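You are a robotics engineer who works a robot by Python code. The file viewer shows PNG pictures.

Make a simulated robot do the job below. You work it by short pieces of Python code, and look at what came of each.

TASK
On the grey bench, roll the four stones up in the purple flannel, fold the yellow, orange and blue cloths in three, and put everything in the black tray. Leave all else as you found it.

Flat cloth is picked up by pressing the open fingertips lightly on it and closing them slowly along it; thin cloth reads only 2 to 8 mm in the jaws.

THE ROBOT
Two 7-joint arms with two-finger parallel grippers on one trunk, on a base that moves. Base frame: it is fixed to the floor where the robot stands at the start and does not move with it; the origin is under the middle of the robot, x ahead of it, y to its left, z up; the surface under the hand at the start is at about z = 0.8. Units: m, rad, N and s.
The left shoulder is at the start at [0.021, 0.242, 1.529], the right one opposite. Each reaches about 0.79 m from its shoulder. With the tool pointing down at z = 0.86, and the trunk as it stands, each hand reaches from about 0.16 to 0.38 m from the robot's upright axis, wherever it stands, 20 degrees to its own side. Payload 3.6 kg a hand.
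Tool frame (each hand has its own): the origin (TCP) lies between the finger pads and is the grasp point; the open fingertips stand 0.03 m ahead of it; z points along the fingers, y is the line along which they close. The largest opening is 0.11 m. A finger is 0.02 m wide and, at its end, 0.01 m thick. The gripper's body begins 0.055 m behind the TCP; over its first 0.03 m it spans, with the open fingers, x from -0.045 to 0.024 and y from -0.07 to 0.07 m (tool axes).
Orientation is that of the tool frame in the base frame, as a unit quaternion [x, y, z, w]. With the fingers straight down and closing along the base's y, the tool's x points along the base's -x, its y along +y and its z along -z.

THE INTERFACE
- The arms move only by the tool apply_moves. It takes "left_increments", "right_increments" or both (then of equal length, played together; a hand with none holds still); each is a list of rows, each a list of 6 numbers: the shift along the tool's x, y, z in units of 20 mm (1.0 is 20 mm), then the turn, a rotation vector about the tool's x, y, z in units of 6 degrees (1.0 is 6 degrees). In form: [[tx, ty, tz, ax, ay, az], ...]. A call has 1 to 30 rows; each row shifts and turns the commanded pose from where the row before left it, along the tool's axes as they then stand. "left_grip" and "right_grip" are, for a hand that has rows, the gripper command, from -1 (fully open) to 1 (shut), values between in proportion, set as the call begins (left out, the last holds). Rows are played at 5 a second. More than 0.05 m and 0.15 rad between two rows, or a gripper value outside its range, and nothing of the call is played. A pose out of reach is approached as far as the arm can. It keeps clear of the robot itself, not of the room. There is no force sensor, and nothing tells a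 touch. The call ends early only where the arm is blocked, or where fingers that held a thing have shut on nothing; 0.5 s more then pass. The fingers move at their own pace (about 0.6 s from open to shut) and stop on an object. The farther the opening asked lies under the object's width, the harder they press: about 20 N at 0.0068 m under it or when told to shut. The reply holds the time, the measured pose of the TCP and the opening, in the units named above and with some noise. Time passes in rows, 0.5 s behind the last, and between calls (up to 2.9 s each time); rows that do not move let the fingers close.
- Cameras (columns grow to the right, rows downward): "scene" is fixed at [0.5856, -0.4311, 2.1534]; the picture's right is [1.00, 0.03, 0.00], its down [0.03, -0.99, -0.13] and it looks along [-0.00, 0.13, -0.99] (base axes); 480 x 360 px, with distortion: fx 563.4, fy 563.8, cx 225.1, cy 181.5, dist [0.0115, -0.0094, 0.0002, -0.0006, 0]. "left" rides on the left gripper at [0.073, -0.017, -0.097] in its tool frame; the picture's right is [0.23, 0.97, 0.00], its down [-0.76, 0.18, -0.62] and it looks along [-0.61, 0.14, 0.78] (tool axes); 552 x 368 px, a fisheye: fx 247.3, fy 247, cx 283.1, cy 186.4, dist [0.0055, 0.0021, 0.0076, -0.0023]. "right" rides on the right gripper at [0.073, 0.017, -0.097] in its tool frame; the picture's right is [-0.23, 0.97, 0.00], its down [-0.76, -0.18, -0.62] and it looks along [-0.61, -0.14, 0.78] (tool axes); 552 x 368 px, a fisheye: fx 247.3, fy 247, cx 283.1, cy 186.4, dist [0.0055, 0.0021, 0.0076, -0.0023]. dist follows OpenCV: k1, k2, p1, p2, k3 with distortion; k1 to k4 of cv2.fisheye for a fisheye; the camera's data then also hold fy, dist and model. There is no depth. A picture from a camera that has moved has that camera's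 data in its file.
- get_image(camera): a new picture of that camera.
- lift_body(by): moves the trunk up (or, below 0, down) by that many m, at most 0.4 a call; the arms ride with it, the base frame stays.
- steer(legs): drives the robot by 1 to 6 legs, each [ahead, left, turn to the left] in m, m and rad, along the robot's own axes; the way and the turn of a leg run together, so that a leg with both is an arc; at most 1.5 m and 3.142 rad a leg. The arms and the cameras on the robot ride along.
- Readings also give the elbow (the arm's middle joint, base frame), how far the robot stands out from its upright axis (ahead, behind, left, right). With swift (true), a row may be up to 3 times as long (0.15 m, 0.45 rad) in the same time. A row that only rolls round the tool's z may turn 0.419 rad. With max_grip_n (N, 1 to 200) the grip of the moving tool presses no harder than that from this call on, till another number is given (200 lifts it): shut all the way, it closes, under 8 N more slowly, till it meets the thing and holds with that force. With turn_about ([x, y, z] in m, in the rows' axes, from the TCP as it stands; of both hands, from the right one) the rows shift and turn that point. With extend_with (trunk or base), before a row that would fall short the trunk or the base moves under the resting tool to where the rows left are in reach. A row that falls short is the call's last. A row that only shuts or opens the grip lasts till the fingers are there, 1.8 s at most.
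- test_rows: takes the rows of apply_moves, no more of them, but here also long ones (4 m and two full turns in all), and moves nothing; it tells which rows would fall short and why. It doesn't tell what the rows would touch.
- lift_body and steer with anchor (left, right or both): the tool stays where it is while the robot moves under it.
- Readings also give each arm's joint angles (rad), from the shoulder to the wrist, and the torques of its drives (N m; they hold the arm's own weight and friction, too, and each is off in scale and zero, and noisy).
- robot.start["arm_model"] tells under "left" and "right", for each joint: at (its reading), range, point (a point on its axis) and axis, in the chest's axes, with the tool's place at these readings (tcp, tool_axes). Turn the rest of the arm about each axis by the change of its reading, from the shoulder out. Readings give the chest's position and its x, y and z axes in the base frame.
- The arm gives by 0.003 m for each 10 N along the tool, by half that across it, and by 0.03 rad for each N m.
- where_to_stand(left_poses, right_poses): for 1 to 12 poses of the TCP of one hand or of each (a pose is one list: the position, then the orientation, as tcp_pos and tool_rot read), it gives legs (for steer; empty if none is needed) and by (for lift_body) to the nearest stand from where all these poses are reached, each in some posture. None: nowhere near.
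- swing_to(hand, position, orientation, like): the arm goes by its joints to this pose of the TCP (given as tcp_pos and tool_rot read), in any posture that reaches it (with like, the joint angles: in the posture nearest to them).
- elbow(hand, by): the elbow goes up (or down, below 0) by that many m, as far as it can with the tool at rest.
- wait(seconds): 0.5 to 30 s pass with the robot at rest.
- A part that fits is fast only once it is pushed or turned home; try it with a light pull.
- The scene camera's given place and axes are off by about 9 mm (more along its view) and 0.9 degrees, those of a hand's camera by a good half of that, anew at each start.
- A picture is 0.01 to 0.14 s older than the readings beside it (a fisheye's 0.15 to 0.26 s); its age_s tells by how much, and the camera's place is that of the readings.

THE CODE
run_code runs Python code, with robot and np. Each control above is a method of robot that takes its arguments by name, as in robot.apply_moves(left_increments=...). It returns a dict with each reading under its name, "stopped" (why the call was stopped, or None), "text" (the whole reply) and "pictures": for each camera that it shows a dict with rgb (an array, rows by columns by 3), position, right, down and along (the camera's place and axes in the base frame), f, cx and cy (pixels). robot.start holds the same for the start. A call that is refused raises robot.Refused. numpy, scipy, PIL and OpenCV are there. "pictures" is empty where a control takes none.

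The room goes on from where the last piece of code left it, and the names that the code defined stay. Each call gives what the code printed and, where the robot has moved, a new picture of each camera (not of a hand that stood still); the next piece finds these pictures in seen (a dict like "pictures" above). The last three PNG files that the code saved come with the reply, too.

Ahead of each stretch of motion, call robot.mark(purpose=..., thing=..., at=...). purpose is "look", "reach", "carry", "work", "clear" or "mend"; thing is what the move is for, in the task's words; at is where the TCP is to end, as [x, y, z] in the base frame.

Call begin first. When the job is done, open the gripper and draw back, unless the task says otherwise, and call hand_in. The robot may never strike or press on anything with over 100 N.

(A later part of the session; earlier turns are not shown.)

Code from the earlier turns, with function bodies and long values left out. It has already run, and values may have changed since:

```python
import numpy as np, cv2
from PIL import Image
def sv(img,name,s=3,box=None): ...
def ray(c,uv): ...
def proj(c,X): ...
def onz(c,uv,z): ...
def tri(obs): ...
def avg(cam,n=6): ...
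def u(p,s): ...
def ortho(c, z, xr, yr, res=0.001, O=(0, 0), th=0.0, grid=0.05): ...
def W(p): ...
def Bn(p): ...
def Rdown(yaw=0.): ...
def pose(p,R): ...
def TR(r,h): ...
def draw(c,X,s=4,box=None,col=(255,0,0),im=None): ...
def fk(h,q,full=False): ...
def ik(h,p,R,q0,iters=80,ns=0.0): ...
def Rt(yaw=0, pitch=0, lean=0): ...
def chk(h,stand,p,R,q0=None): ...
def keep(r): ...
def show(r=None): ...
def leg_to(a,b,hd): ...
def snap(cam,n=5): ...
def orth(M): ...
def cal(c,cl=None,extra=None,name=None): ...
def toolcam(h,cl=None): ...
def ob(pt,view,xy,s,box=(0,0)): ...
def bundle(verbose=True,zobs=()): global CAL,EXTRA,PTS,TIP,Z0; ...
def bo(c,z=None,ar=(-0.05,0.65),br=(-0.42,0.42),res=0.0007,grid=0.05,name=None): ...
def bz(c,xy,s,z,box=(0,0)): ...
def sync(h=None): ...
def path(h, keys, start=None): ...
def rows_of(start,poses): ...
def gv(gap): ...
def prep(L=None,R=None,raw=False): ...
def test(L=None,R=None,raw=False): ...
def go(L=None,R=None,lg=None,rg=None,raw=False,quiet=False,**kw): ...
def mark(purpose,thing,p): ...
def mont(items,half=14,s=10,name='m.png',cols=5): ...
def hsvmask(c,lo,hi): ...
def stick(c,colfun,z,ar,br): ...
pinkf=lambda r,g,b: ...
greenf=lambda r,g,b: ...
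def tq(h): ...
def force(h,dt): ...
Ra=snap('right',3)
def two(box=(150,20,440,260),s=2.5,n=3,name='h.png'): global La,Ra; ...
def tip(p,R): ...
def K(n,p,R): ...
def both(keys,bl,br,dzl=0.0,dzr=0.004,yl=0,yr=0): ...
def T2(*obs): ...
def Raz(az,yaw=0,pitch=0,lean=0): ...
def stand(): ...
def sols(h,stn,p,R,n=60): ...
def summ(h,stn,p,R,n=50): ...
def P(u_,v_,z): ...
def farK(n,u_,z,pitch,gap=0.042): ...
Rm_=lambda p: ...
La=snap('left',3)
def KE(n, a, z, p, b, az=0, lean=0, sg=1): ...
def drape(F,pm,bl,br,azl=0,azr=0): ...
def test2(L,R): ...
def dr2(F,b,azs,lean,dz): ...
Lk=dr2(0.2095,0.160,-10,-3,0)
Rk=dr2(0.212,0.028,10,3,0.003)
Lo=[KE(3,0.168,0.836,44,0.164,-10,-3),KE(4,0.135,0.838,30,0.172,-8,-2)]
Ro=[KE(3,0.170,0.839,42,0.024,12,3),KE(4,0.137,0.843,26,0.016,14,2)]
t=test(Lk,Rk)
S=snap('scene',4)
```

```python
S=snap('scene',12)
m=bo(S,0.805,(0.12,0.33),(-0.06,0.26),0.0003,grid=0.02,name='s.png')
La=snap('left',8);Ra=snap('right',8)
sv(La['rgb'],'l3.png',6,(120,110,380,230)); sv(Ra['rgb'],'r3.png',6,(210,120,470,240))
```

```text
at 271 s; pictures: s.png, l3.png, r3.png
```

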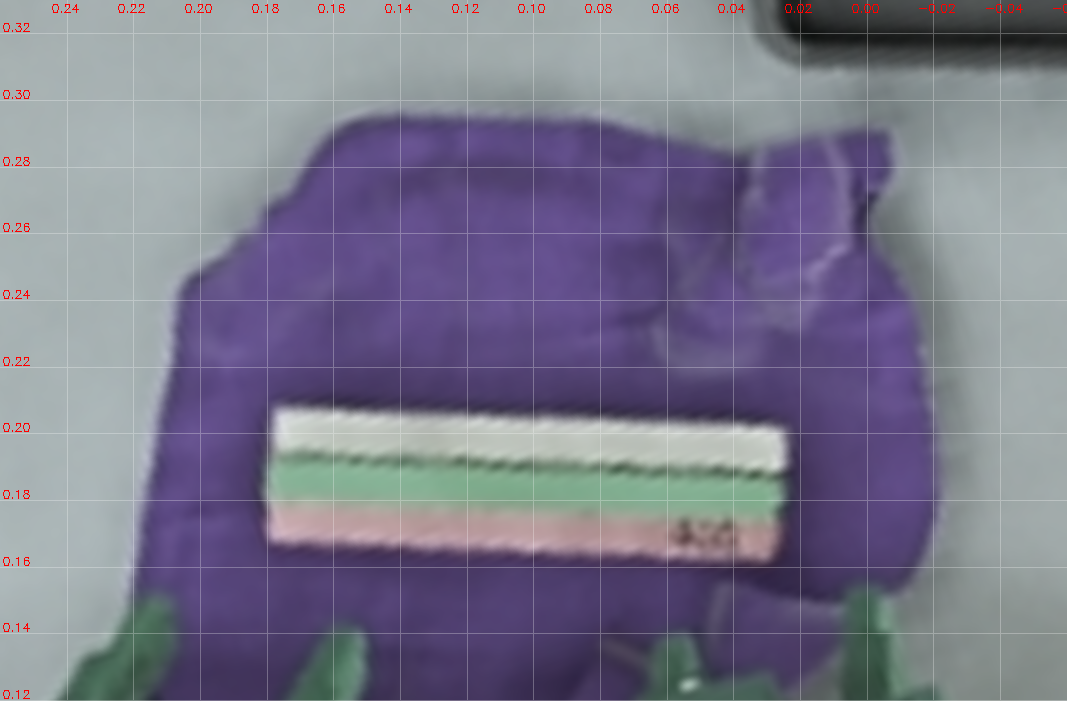

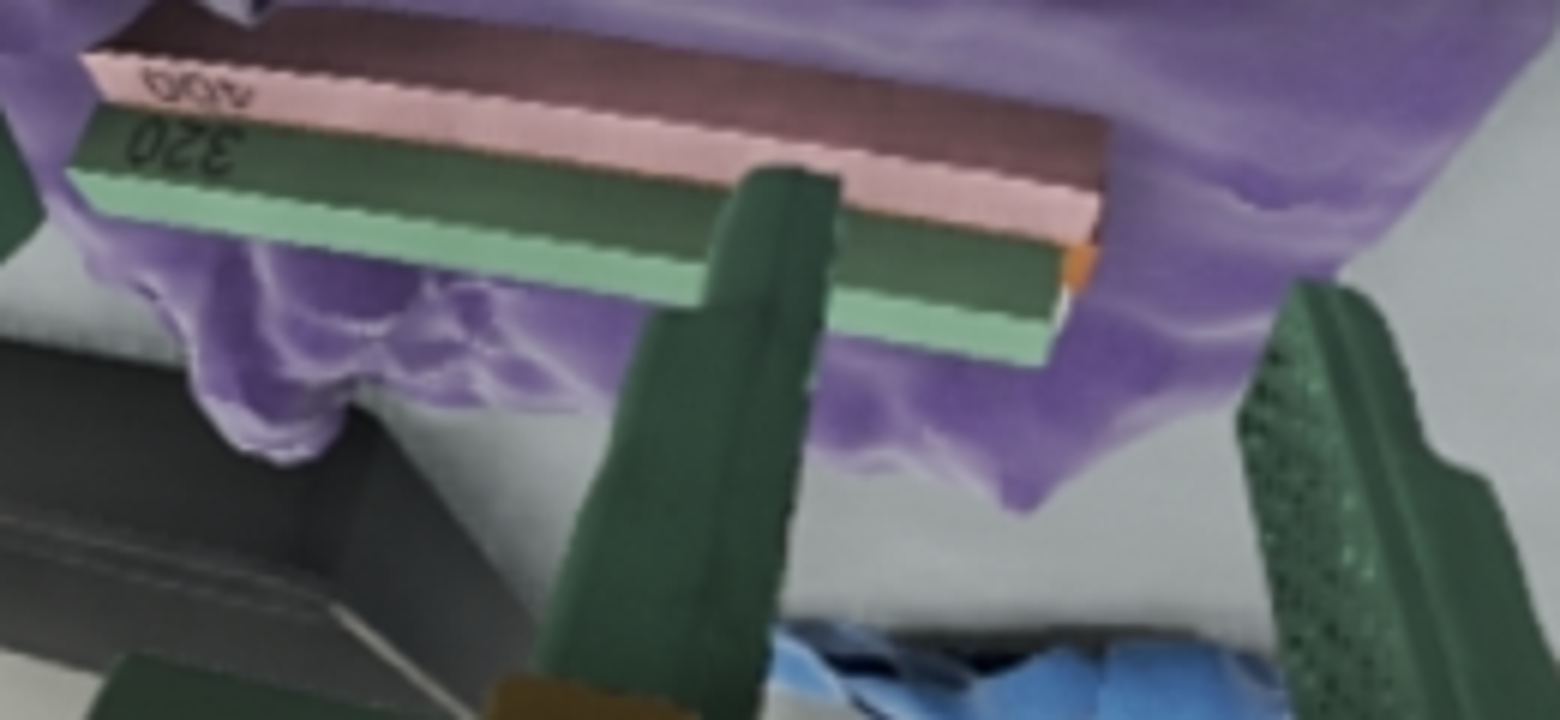

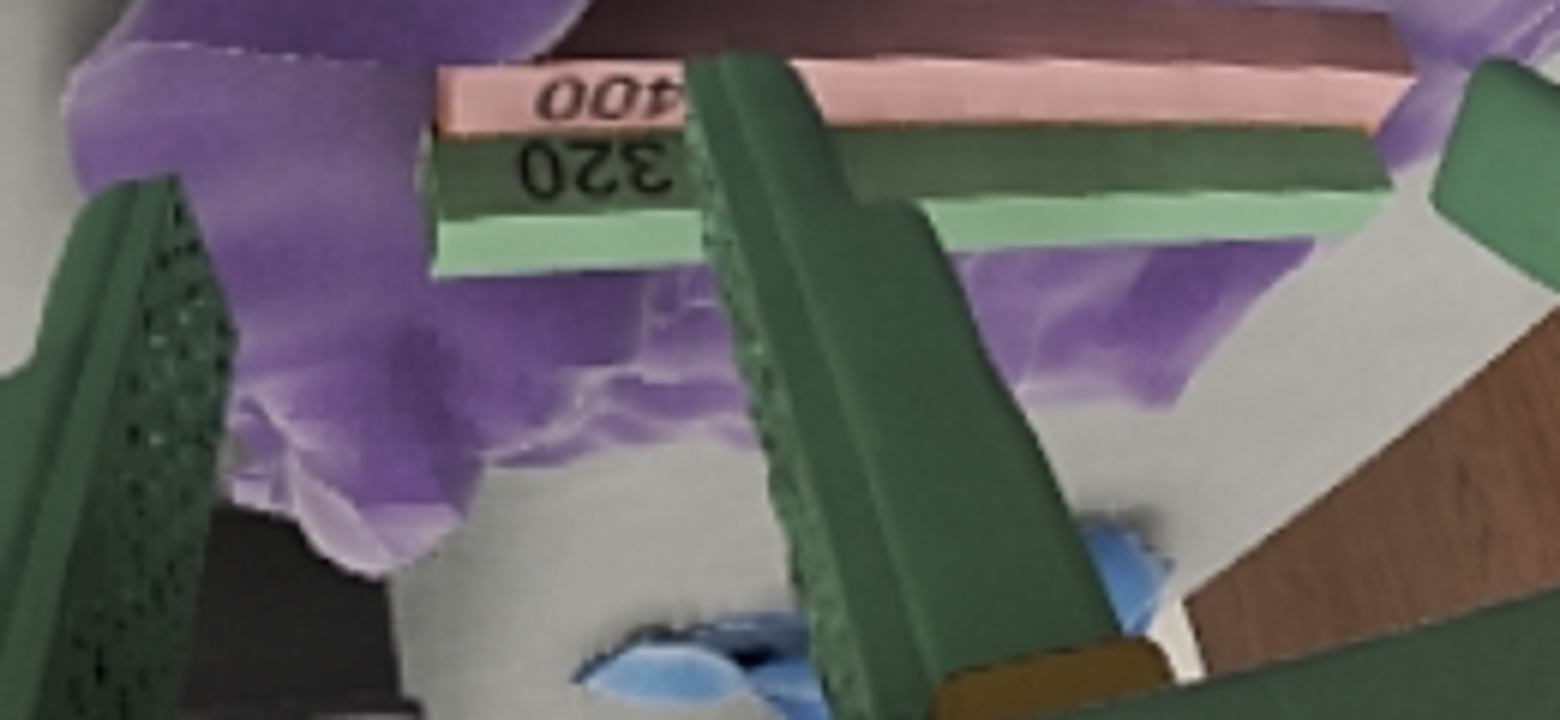

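```python
mark('mend','purple flannel, far edge',(0.286,0.155,0.831))
Lk=[(4,(0.19,0.166,0.882),Raz(-4,0,15)),(5,(0.283,0.155,0.866),Rt(0))]
Rk=[(4,(0.19,0.017,0.886),Raz(8,0,13)),(5,(0.279,0.018,0.872),Rt(3))]
t=test(Lk,Rk)
if 'every row' in t:
    r=go(Lk,Rk,lg=0.056,rg=0.056)
    two((110,0,470,280),2.4)
    m1=bo(La,0.808,(0.19,0.33),(0.08,0.25),0.00025,grid=0.01); m2=bo(Ra,0.808,(0.19,0.33),(-0.05,0.12),0.00025,grid=0.01)
    Image.fromarray(np.hstack([m1,m2])).save('l.png')
```

```text
TEST every row is in reach
left at [0.2837 0.1561 0.8655] err mm [ 0.7  1.1 -0.5] deg [0.1 0.2 0.1] gap 0.0562
right at [0.2796 0.0185 0.8714] err mm [ 0.6  0.5 -0.6] deg [0.  0.  0.1] gap 0.0566
left B [0.2837 0.1561 0.8655] z [-0.004  0.001 -1.   ] y [-0.002  1.     0.001] gap 0.0562 q [0.79, -0.03, -0.74, 1.03, 1.1, -1.98, 1.3] elb [0.05 0.32 1.07]
right B [0.2796 0.0185 0.8714] z [ 0.  0. -1.] y [-0.055  0.999  0.   ] gap 0.0566 q [0.62, -0.2, -0.24, 1.16, 2.35, 2.16, 2.63] elb [ 0.   -0.07  1.04]
t 273.5 base [-0.219  0.108] -0.4 chest z 1.2886 out [0.56, 0.3, 0.3, 0.3] stopped None
at 273 s; pictures: scene, right, left, h.png, l.png
```

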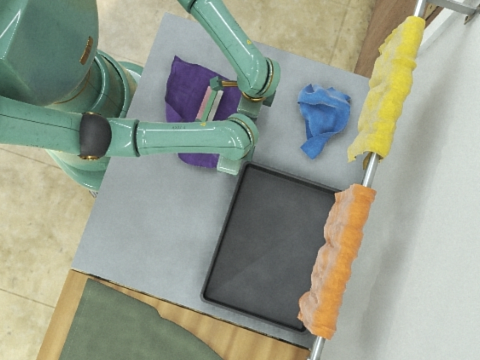

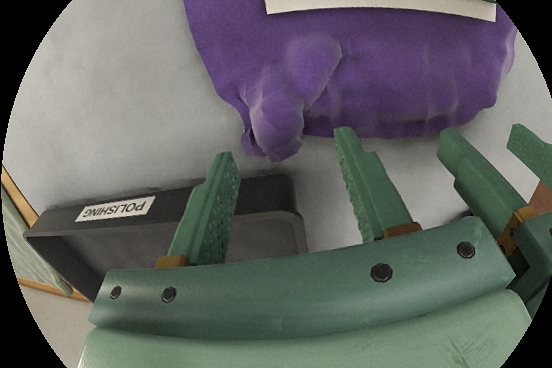

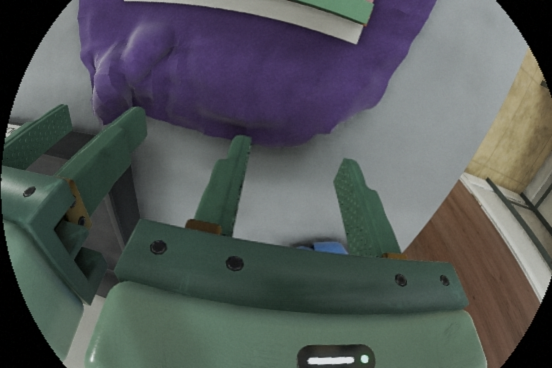

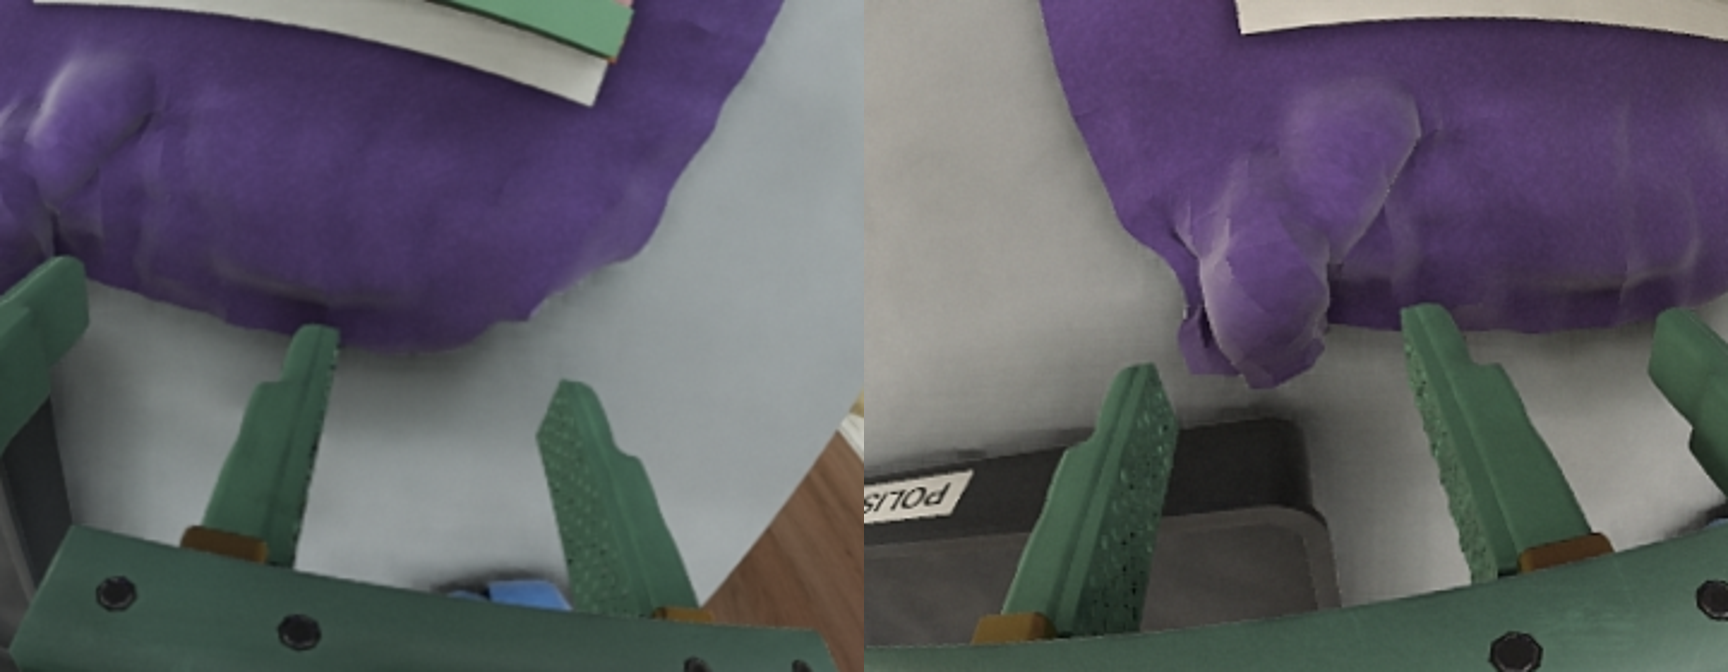

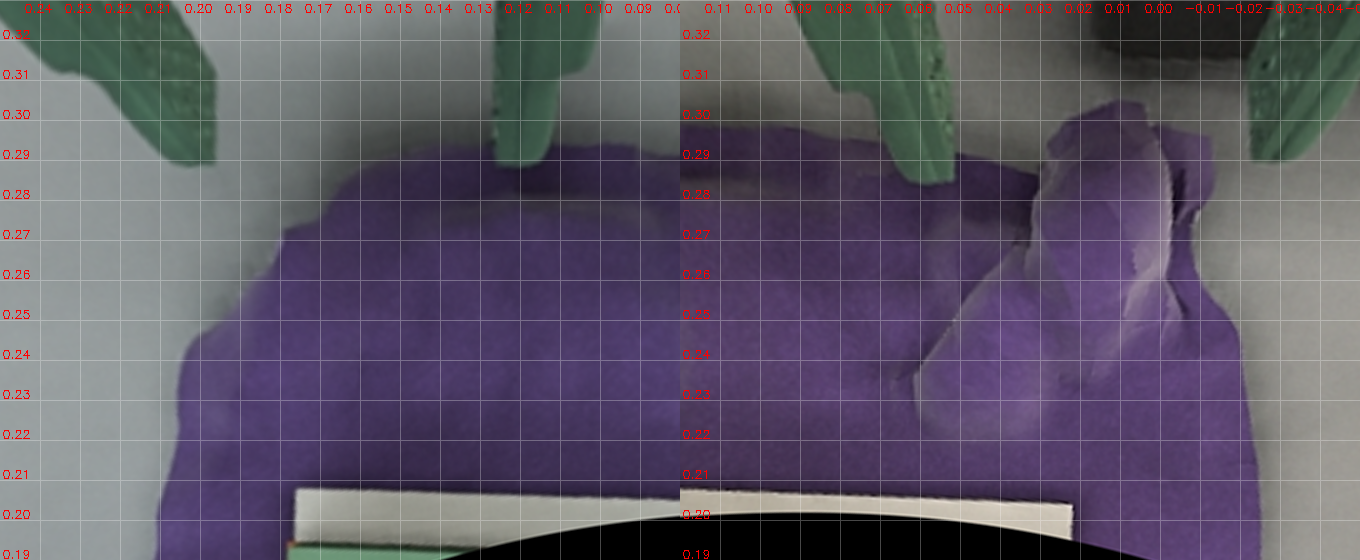

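```python
L1=[(4,(0.2835,0.150,0.8302),Rt(0))]; R1=[(4,(0.279,0.0135,0.850),Rt(3))]
L2=[(5,(0.2835,0.146,0.8302),Rt(0)),(2,None,None)]; R2=[(7,None,None)]
t=test(L1+L2,R1+R2)
if 'every row' in t:
    r=go(L1,R1,quiet=True)
    r=go(L2,R2,lg=0,rg=0,max_grip_n=7.5,quiet=True)
    two((110,0,470,280),2.4)
```

```text
TEST every row is in reach
left at [0.2847 0.151  0.8302] err mm [1.2 1.  0. ] deg [ 0.  -0.   0.1] gap 0.0562
right at [0.2791 0.0143 0.8495] err mm [ 0.1  0.8 -0.5] deg [ 0.  -0.1  0. ] gap 0.0566
left at [0.2847 0.1483 0.83  ] err mm [ 1.2  2.3 -0.2] deg [-0.   0.1 -0.1] gap 0.0027
right at [0.2787 0.0144 0.8496] err mm [-0.3  0.9 -0.4] deg [-0.   0.2  0. ] gap 0.0
at 280 s; pictures: scene, right, left, h.png
```

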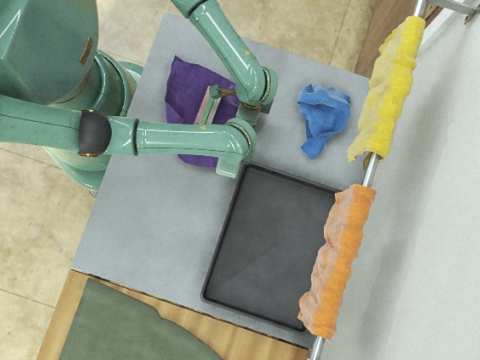

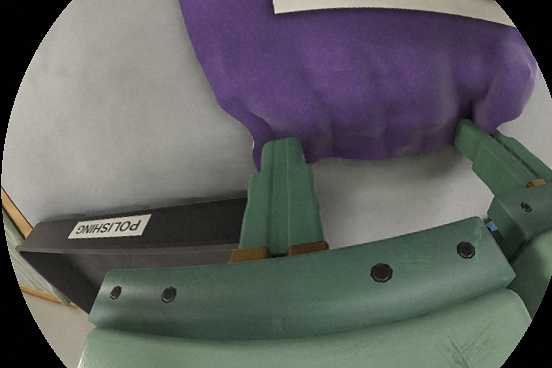

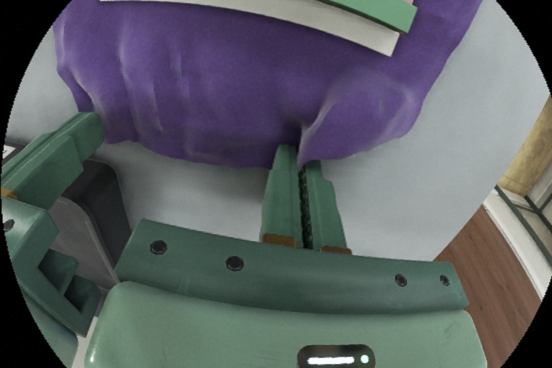

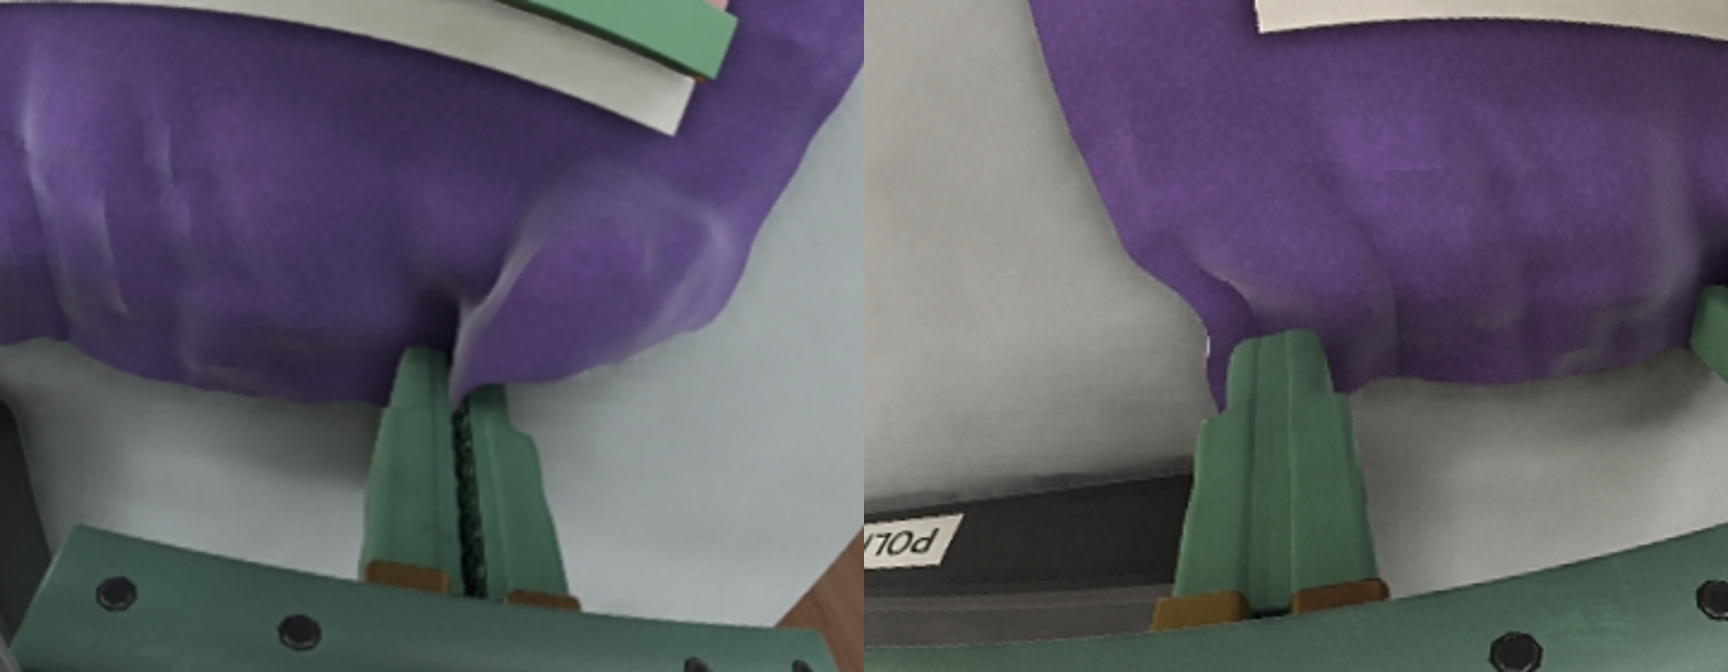

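```python
r=go(None,[(3,(0.282,0.018,0.847),Rt(3))],rg=0.056,max_grip_n=20,quiet=True)
Ra=snap('right',4); sv(Ra['rgb'],'r3.png',4,(160,0,480,230))
m2=bo(Ra,0.805,(0.19,0.33),(-0.05,0.17),0.00025,grid=0.01,name='l.png')
```

```text
right at [0.282  0.0186 0.8466] err mm [-0.   0.6 -0.4] deg [-0.   0.2  0. ] gap 0.0562
at 281 s; pictures: scene, right, r3.png, l.png
```

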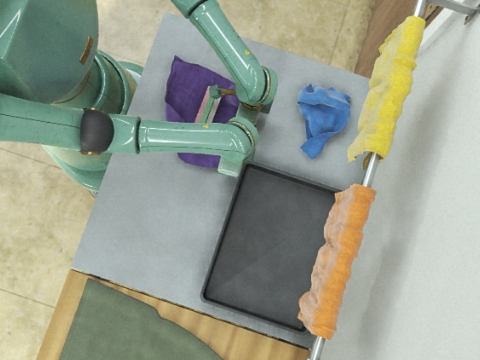

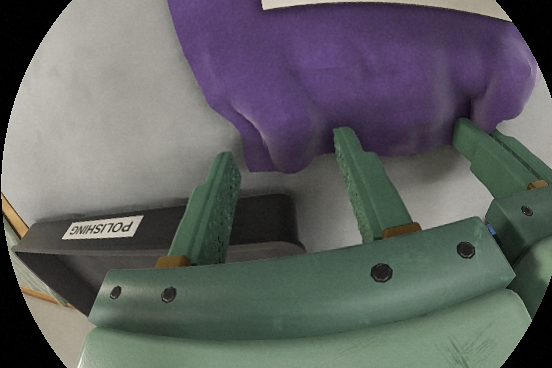

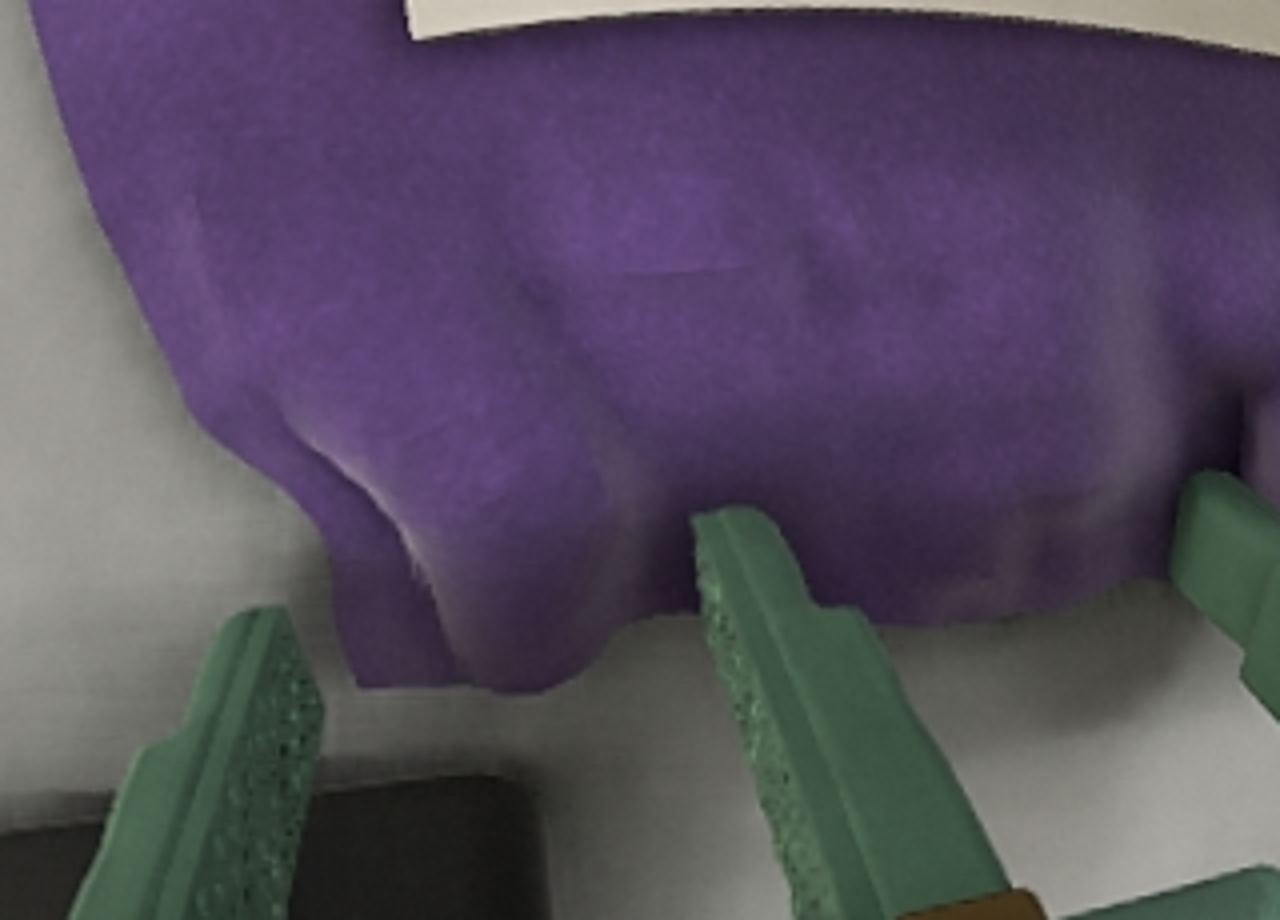

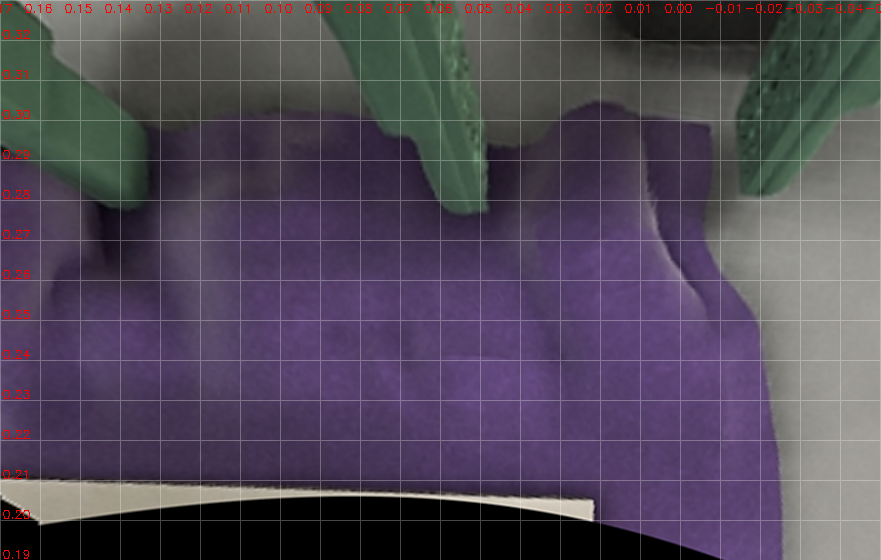

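```python
R1=[(3,(0.2865,0.021,0.8338),Rt(3))]
t=test(None,R1)
if 'every row' in t:
    r=go(None,R1,rg=0.047,quiet=True)
    r=go(None,[(6,None,None)],rg=0,max_grip_n=7.5,quiet=True)
    two((110,0,470,280),2.4)
```

```text
TEST every row is in reach
right at [0.2868 0.0219 0.8352] err mm [0.3 0.9 1.4] deg [0.1 0.2 0. ] gap 0.0471
right at [0.2872 0.023  0.8351] err mm [0.7 2.  1.3] deg [0.2 0.2 0.2] gap 0.0029
at 286 s; pictures: scene, right, h.png
```

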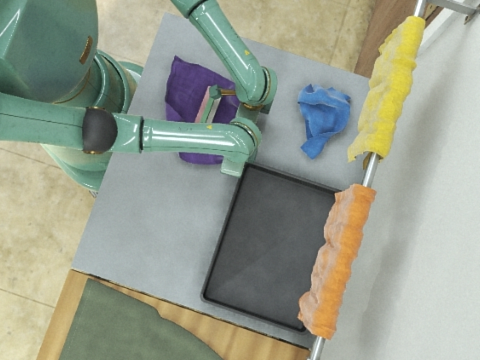

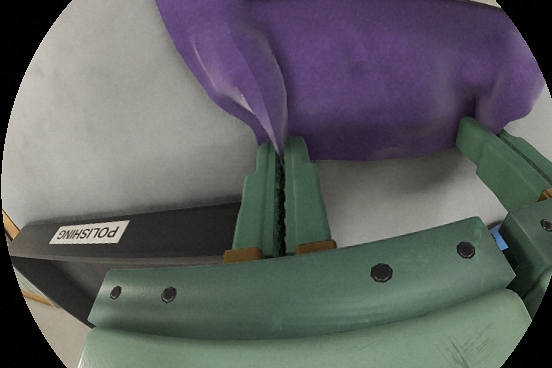

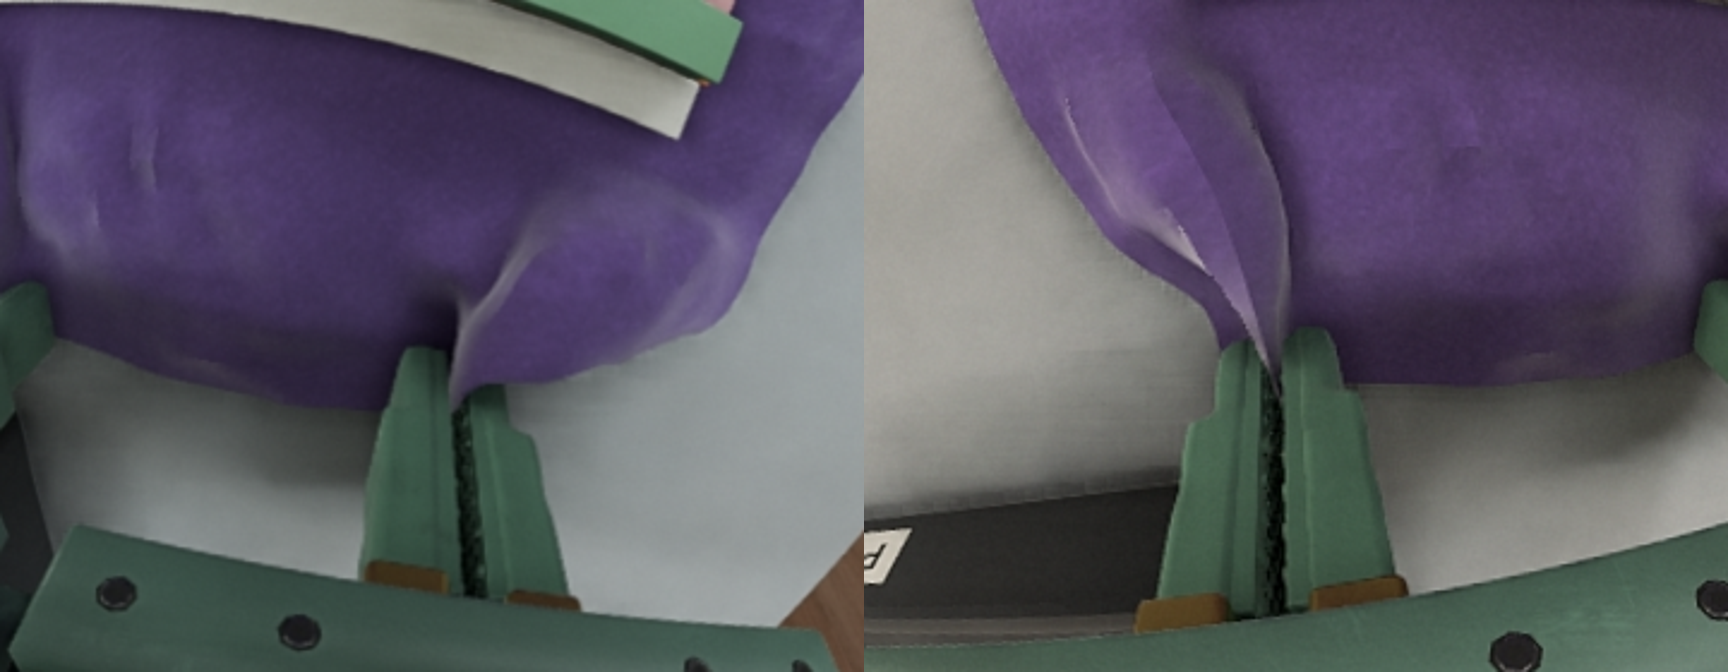

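```python
def dr3(F,b,azs,lean,dz,ex,pm=45):
    ks=[(3,F+0.052+ex*0.7,0.838,0.36*pm),(3,F+0.020,0.856+ex,0.71*pm),(2,F-0.012,0.852+ex,0.9*pm),(2,F-0.031-ex*0.7,0.839+ex*0.7,0.98*pm),(2,F-0.041-ex,0.826,pm)]
    return [KE(n,a,z+dz,p,b,azs*p/pm,lean) for n,a,z,p in ks]
mark('work','purple flannel, first turn round the stones',(0.155,0.15,0.855))
for azr,pm in[(16,45),(22,45),(20,40)]:
    Lk=dr3(0.207,0.149,-12,-4,0,0); Rk=dr3(0.2045,0.021,azr,4,0.0035,0.003,pm)
    Lo=[KE(3,0.152,0.822,42,0.154,-12,-3),KE(4,0.122,0.830,28,0.165,-8,-2)]
    Ro=[KE(3,0.147,0.829,pm-4,0.017,azr,3),KE(4,0.118,0.842,24,0.012,18,2)]
    t=test(Lk+Lo,Rk+Ro)
    if 'every row' in t: break
if 'every row' in t:
    r=go(Lk,Rk,lg=0,rg=0,max_grip_n=20)
    two((60,0,500,280),2.0); S=snap('scene',4)
    m=bo(S,0.803,(-0.0,0.36),(-0.1,0.33),0.0005,name='s.png')
```

```text
TEST every row is in reach
left at [0.153 0.155 0.856] err mm [0.4 1.1 1.8] deg [-0.2 -0.3 -0. ] gap 0.0025
right at [0.1466 0.0157 0.8577] err mm [-0.9  0.6 -0. ] deg [ 0.3 -0.2 -0. ] gap 0.0026
left B [0.153 0.155 0.856] z [ 0.679 -0.217 -0.701] y [ 0.256  0.965 -0.051] gap 0.0025 q [0.27, 0.43, -1.1, 1.92, 0.1, -1.31, 1.41] elb [-0.11  0.46  1.  ]
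right B [0.1466 0.0157 0.8577] z [ 0.662  0.264 -0.701] y [-0.322  0.945  0.053] gap 0.0026 q [-0.27, -0.04, -0.31, 2.0, 2.83, 1.06, 2.78] elb [-0.26 -0.11  0.98]
t 289.2 base [-0.219  0.108] -0.4 chest z 1.2895 out [0.41, 0.3, 0.41, 0.3] stopped None
at 289 s; pictures: scene, right, left, h.png, s.png
```

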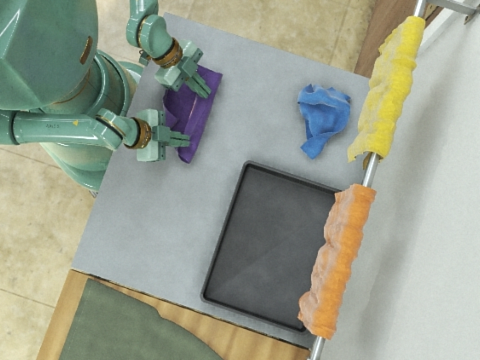

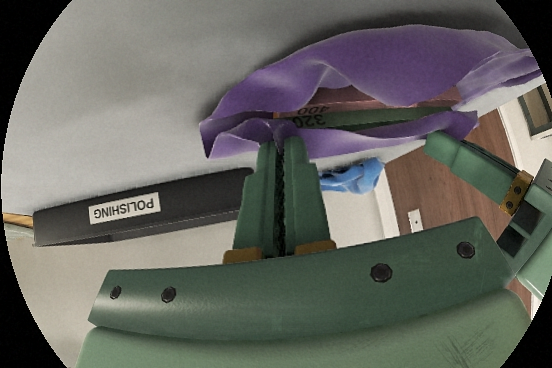

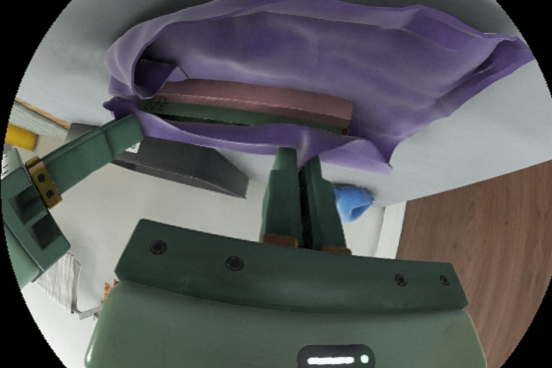

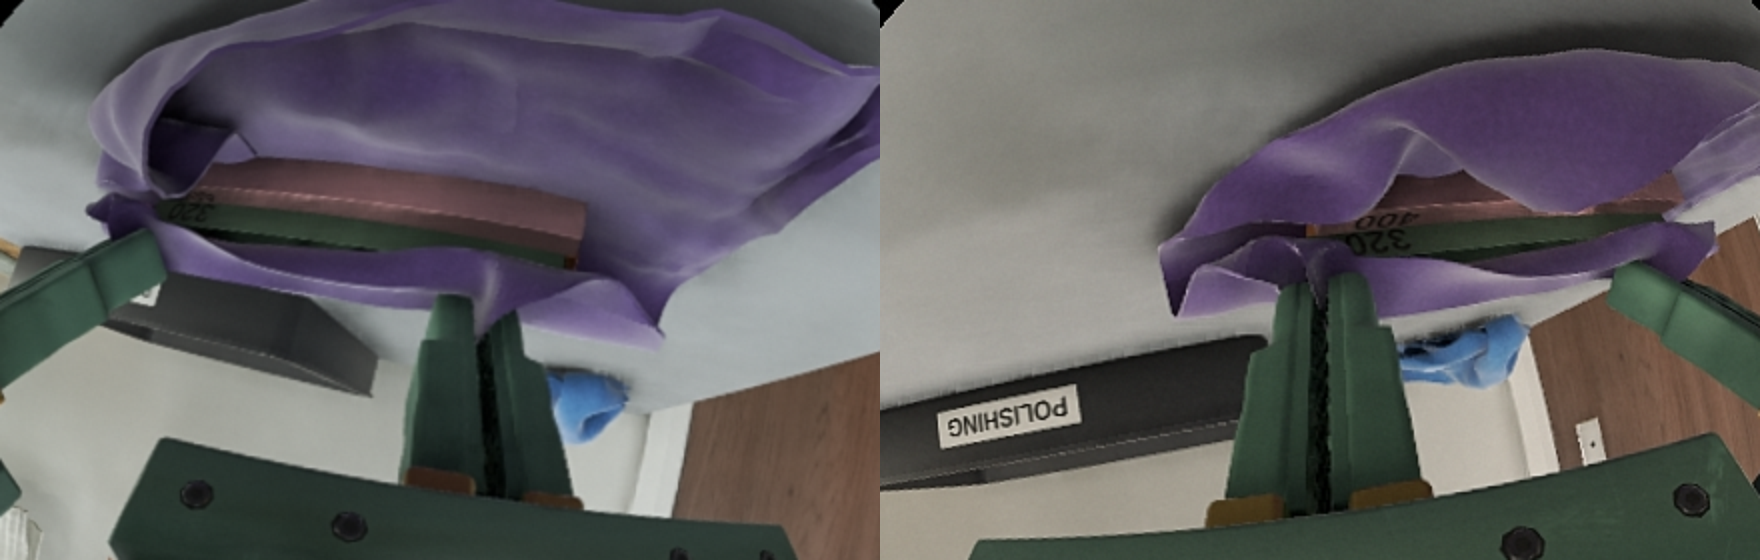

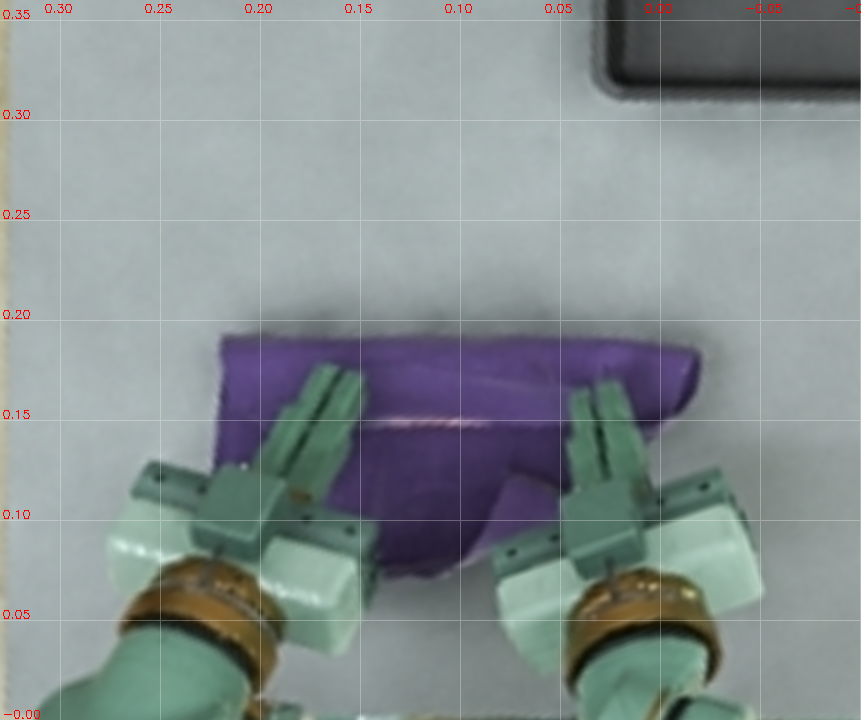

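```python
mark('clear','purple flannel',(0.11,0.17,0.865))
Lo=[KE(3,0.160,0.830,44,0.151,-12,-3),KE(3,0.137,0.829,38,0.157,-11,-3),KE(4,0.112,0.836,24,0.172,-8,-2)]
Ro=[KE(3,0.154,0.832,44,0.020,16,3),KE(3,0.133,0.836,36,0.016,17,3),KE(4,0.110,0.848,20,0.010,18,2)]
t=test(Lo,Ro)
if 'every row' in t:
    r=go(Lo,Ro,lg=0.04,rg=0.04)
    two((60,0,500,280),2.0); S=snap('scene',6)
    m=bo(S,0.803,(-0.0,0.30),(-0.1,0.33),0.0005,name='s.png')
```

```text
TEST every row is in reach
left at [0.1101 0.1747 0.8669] err mm [ 1.   1.2 -0.6] deg [-0.2 -0.1 -0.3] gap 0.0406
right at [0.1095 0.0096 0.879 ] err mm [ 0.   0.8 -0.6] deg [ 0.1 -0.  -0. ] gap 0.0396
left B [0.1101 0.1747 0.8669] z [ 0.399 -0.097 -0.912] y [ 0.159  0.987 -0.036] gap 0.0406 q [0.19, 0.34, -0.92, 2.05, 0.61, -1.86, 1.42] elb [-0.12  0.43  0.99]
right B [0.1095 0.0096 0.879 ] z [ 0.315  0.141 -0.939] y [-0.32   0.947  0.035] gap 0.0396 q [-0.13, -0.05, -0.38, 2.12, 2.41, 1.95, 2.51] elb [-0.21 -0.11  0.98]
t 291.8 base [-0.219  0.108] -0.4 chest z 1.2894 out [0.36, 0.3, 0.39, 0.3] stopped None
at 292 s; pictures: scene, right, left, h.png, s.png
```

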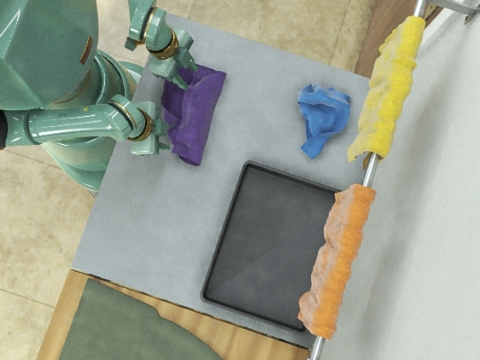

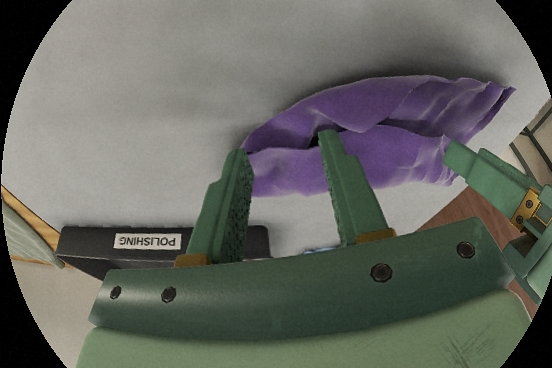

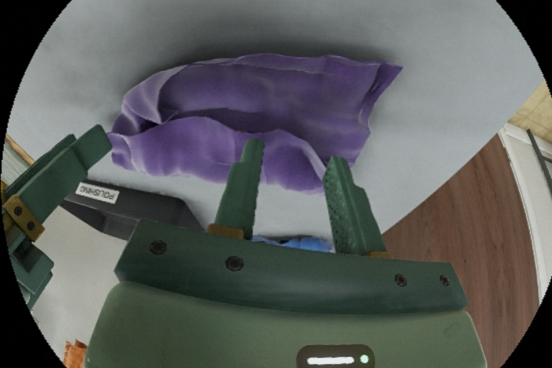

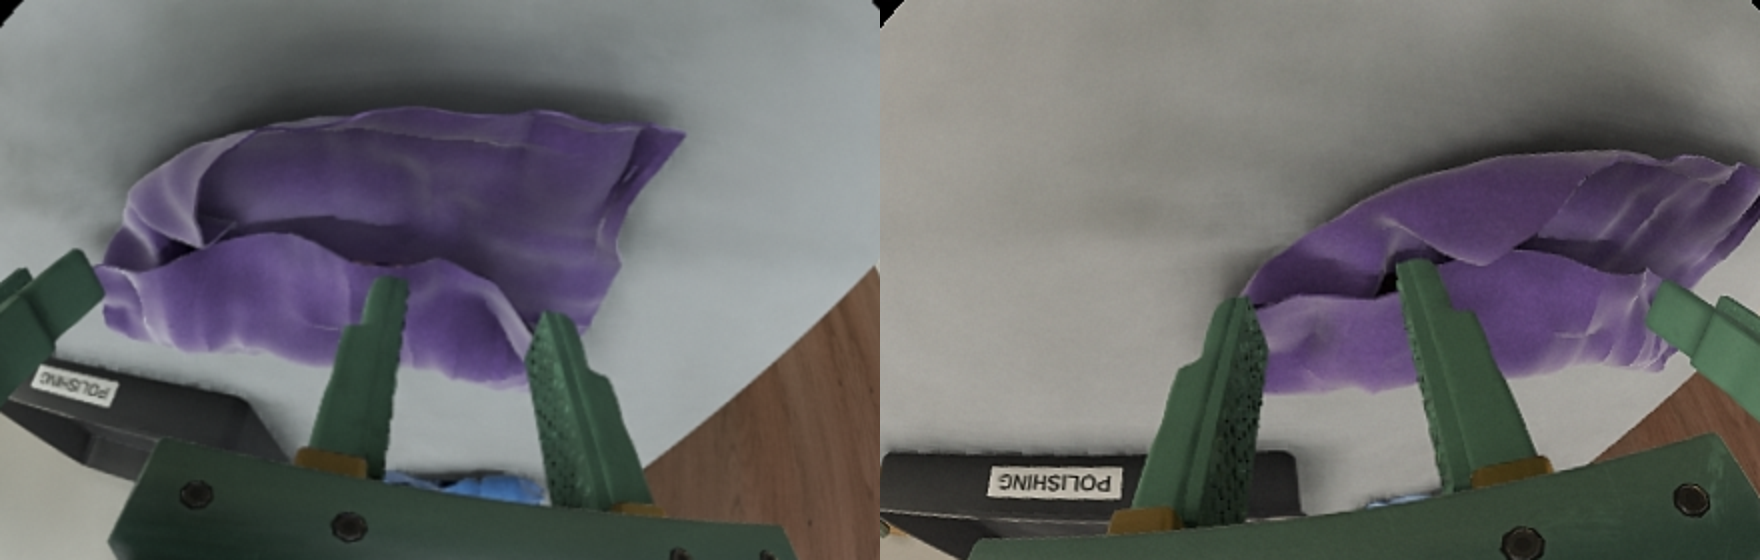

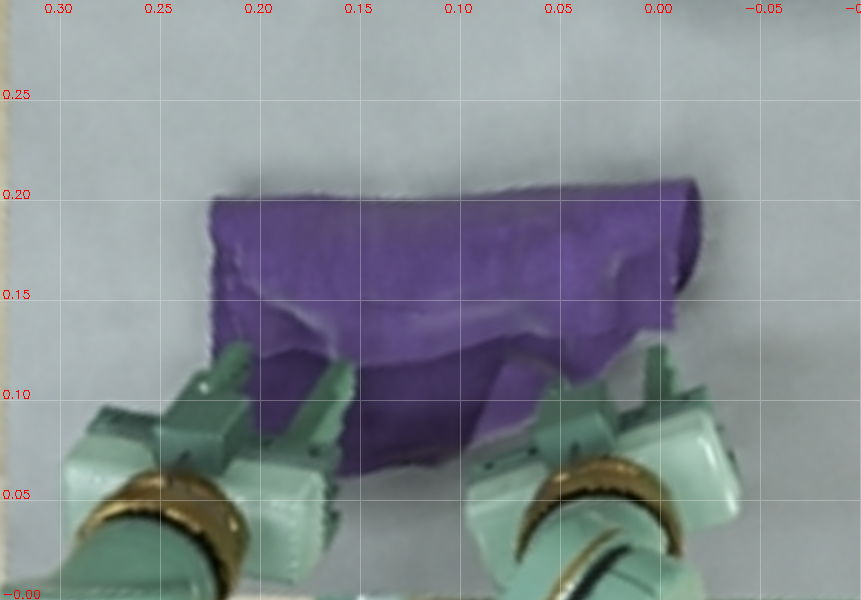

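```python
La=snap('left',8);Ra=snap('right',8);S=snap('scene',12)
sv(La['rgb'],'l3.png',5,(95,35,415,215)); sv(Ra['rgb'],'r3.png',5,(220,50,540,220))
m=bo(S,0.815,(0.03,0.23),(-0.06,0.26),0.00025,grid=0.02,name='s.png')
print(Bn(cal(La)['position']),Bn(cal(Ra)['position']),Bn(cal(S)['position']))
```

```text
[-0.0036  0.1699  0.9272] [ 0.0159 -0.0067  0.9416] [ 0.3122 -0.2182  2.1536]
at 292 s; pictures: l3.png, r3.png, s.png
```

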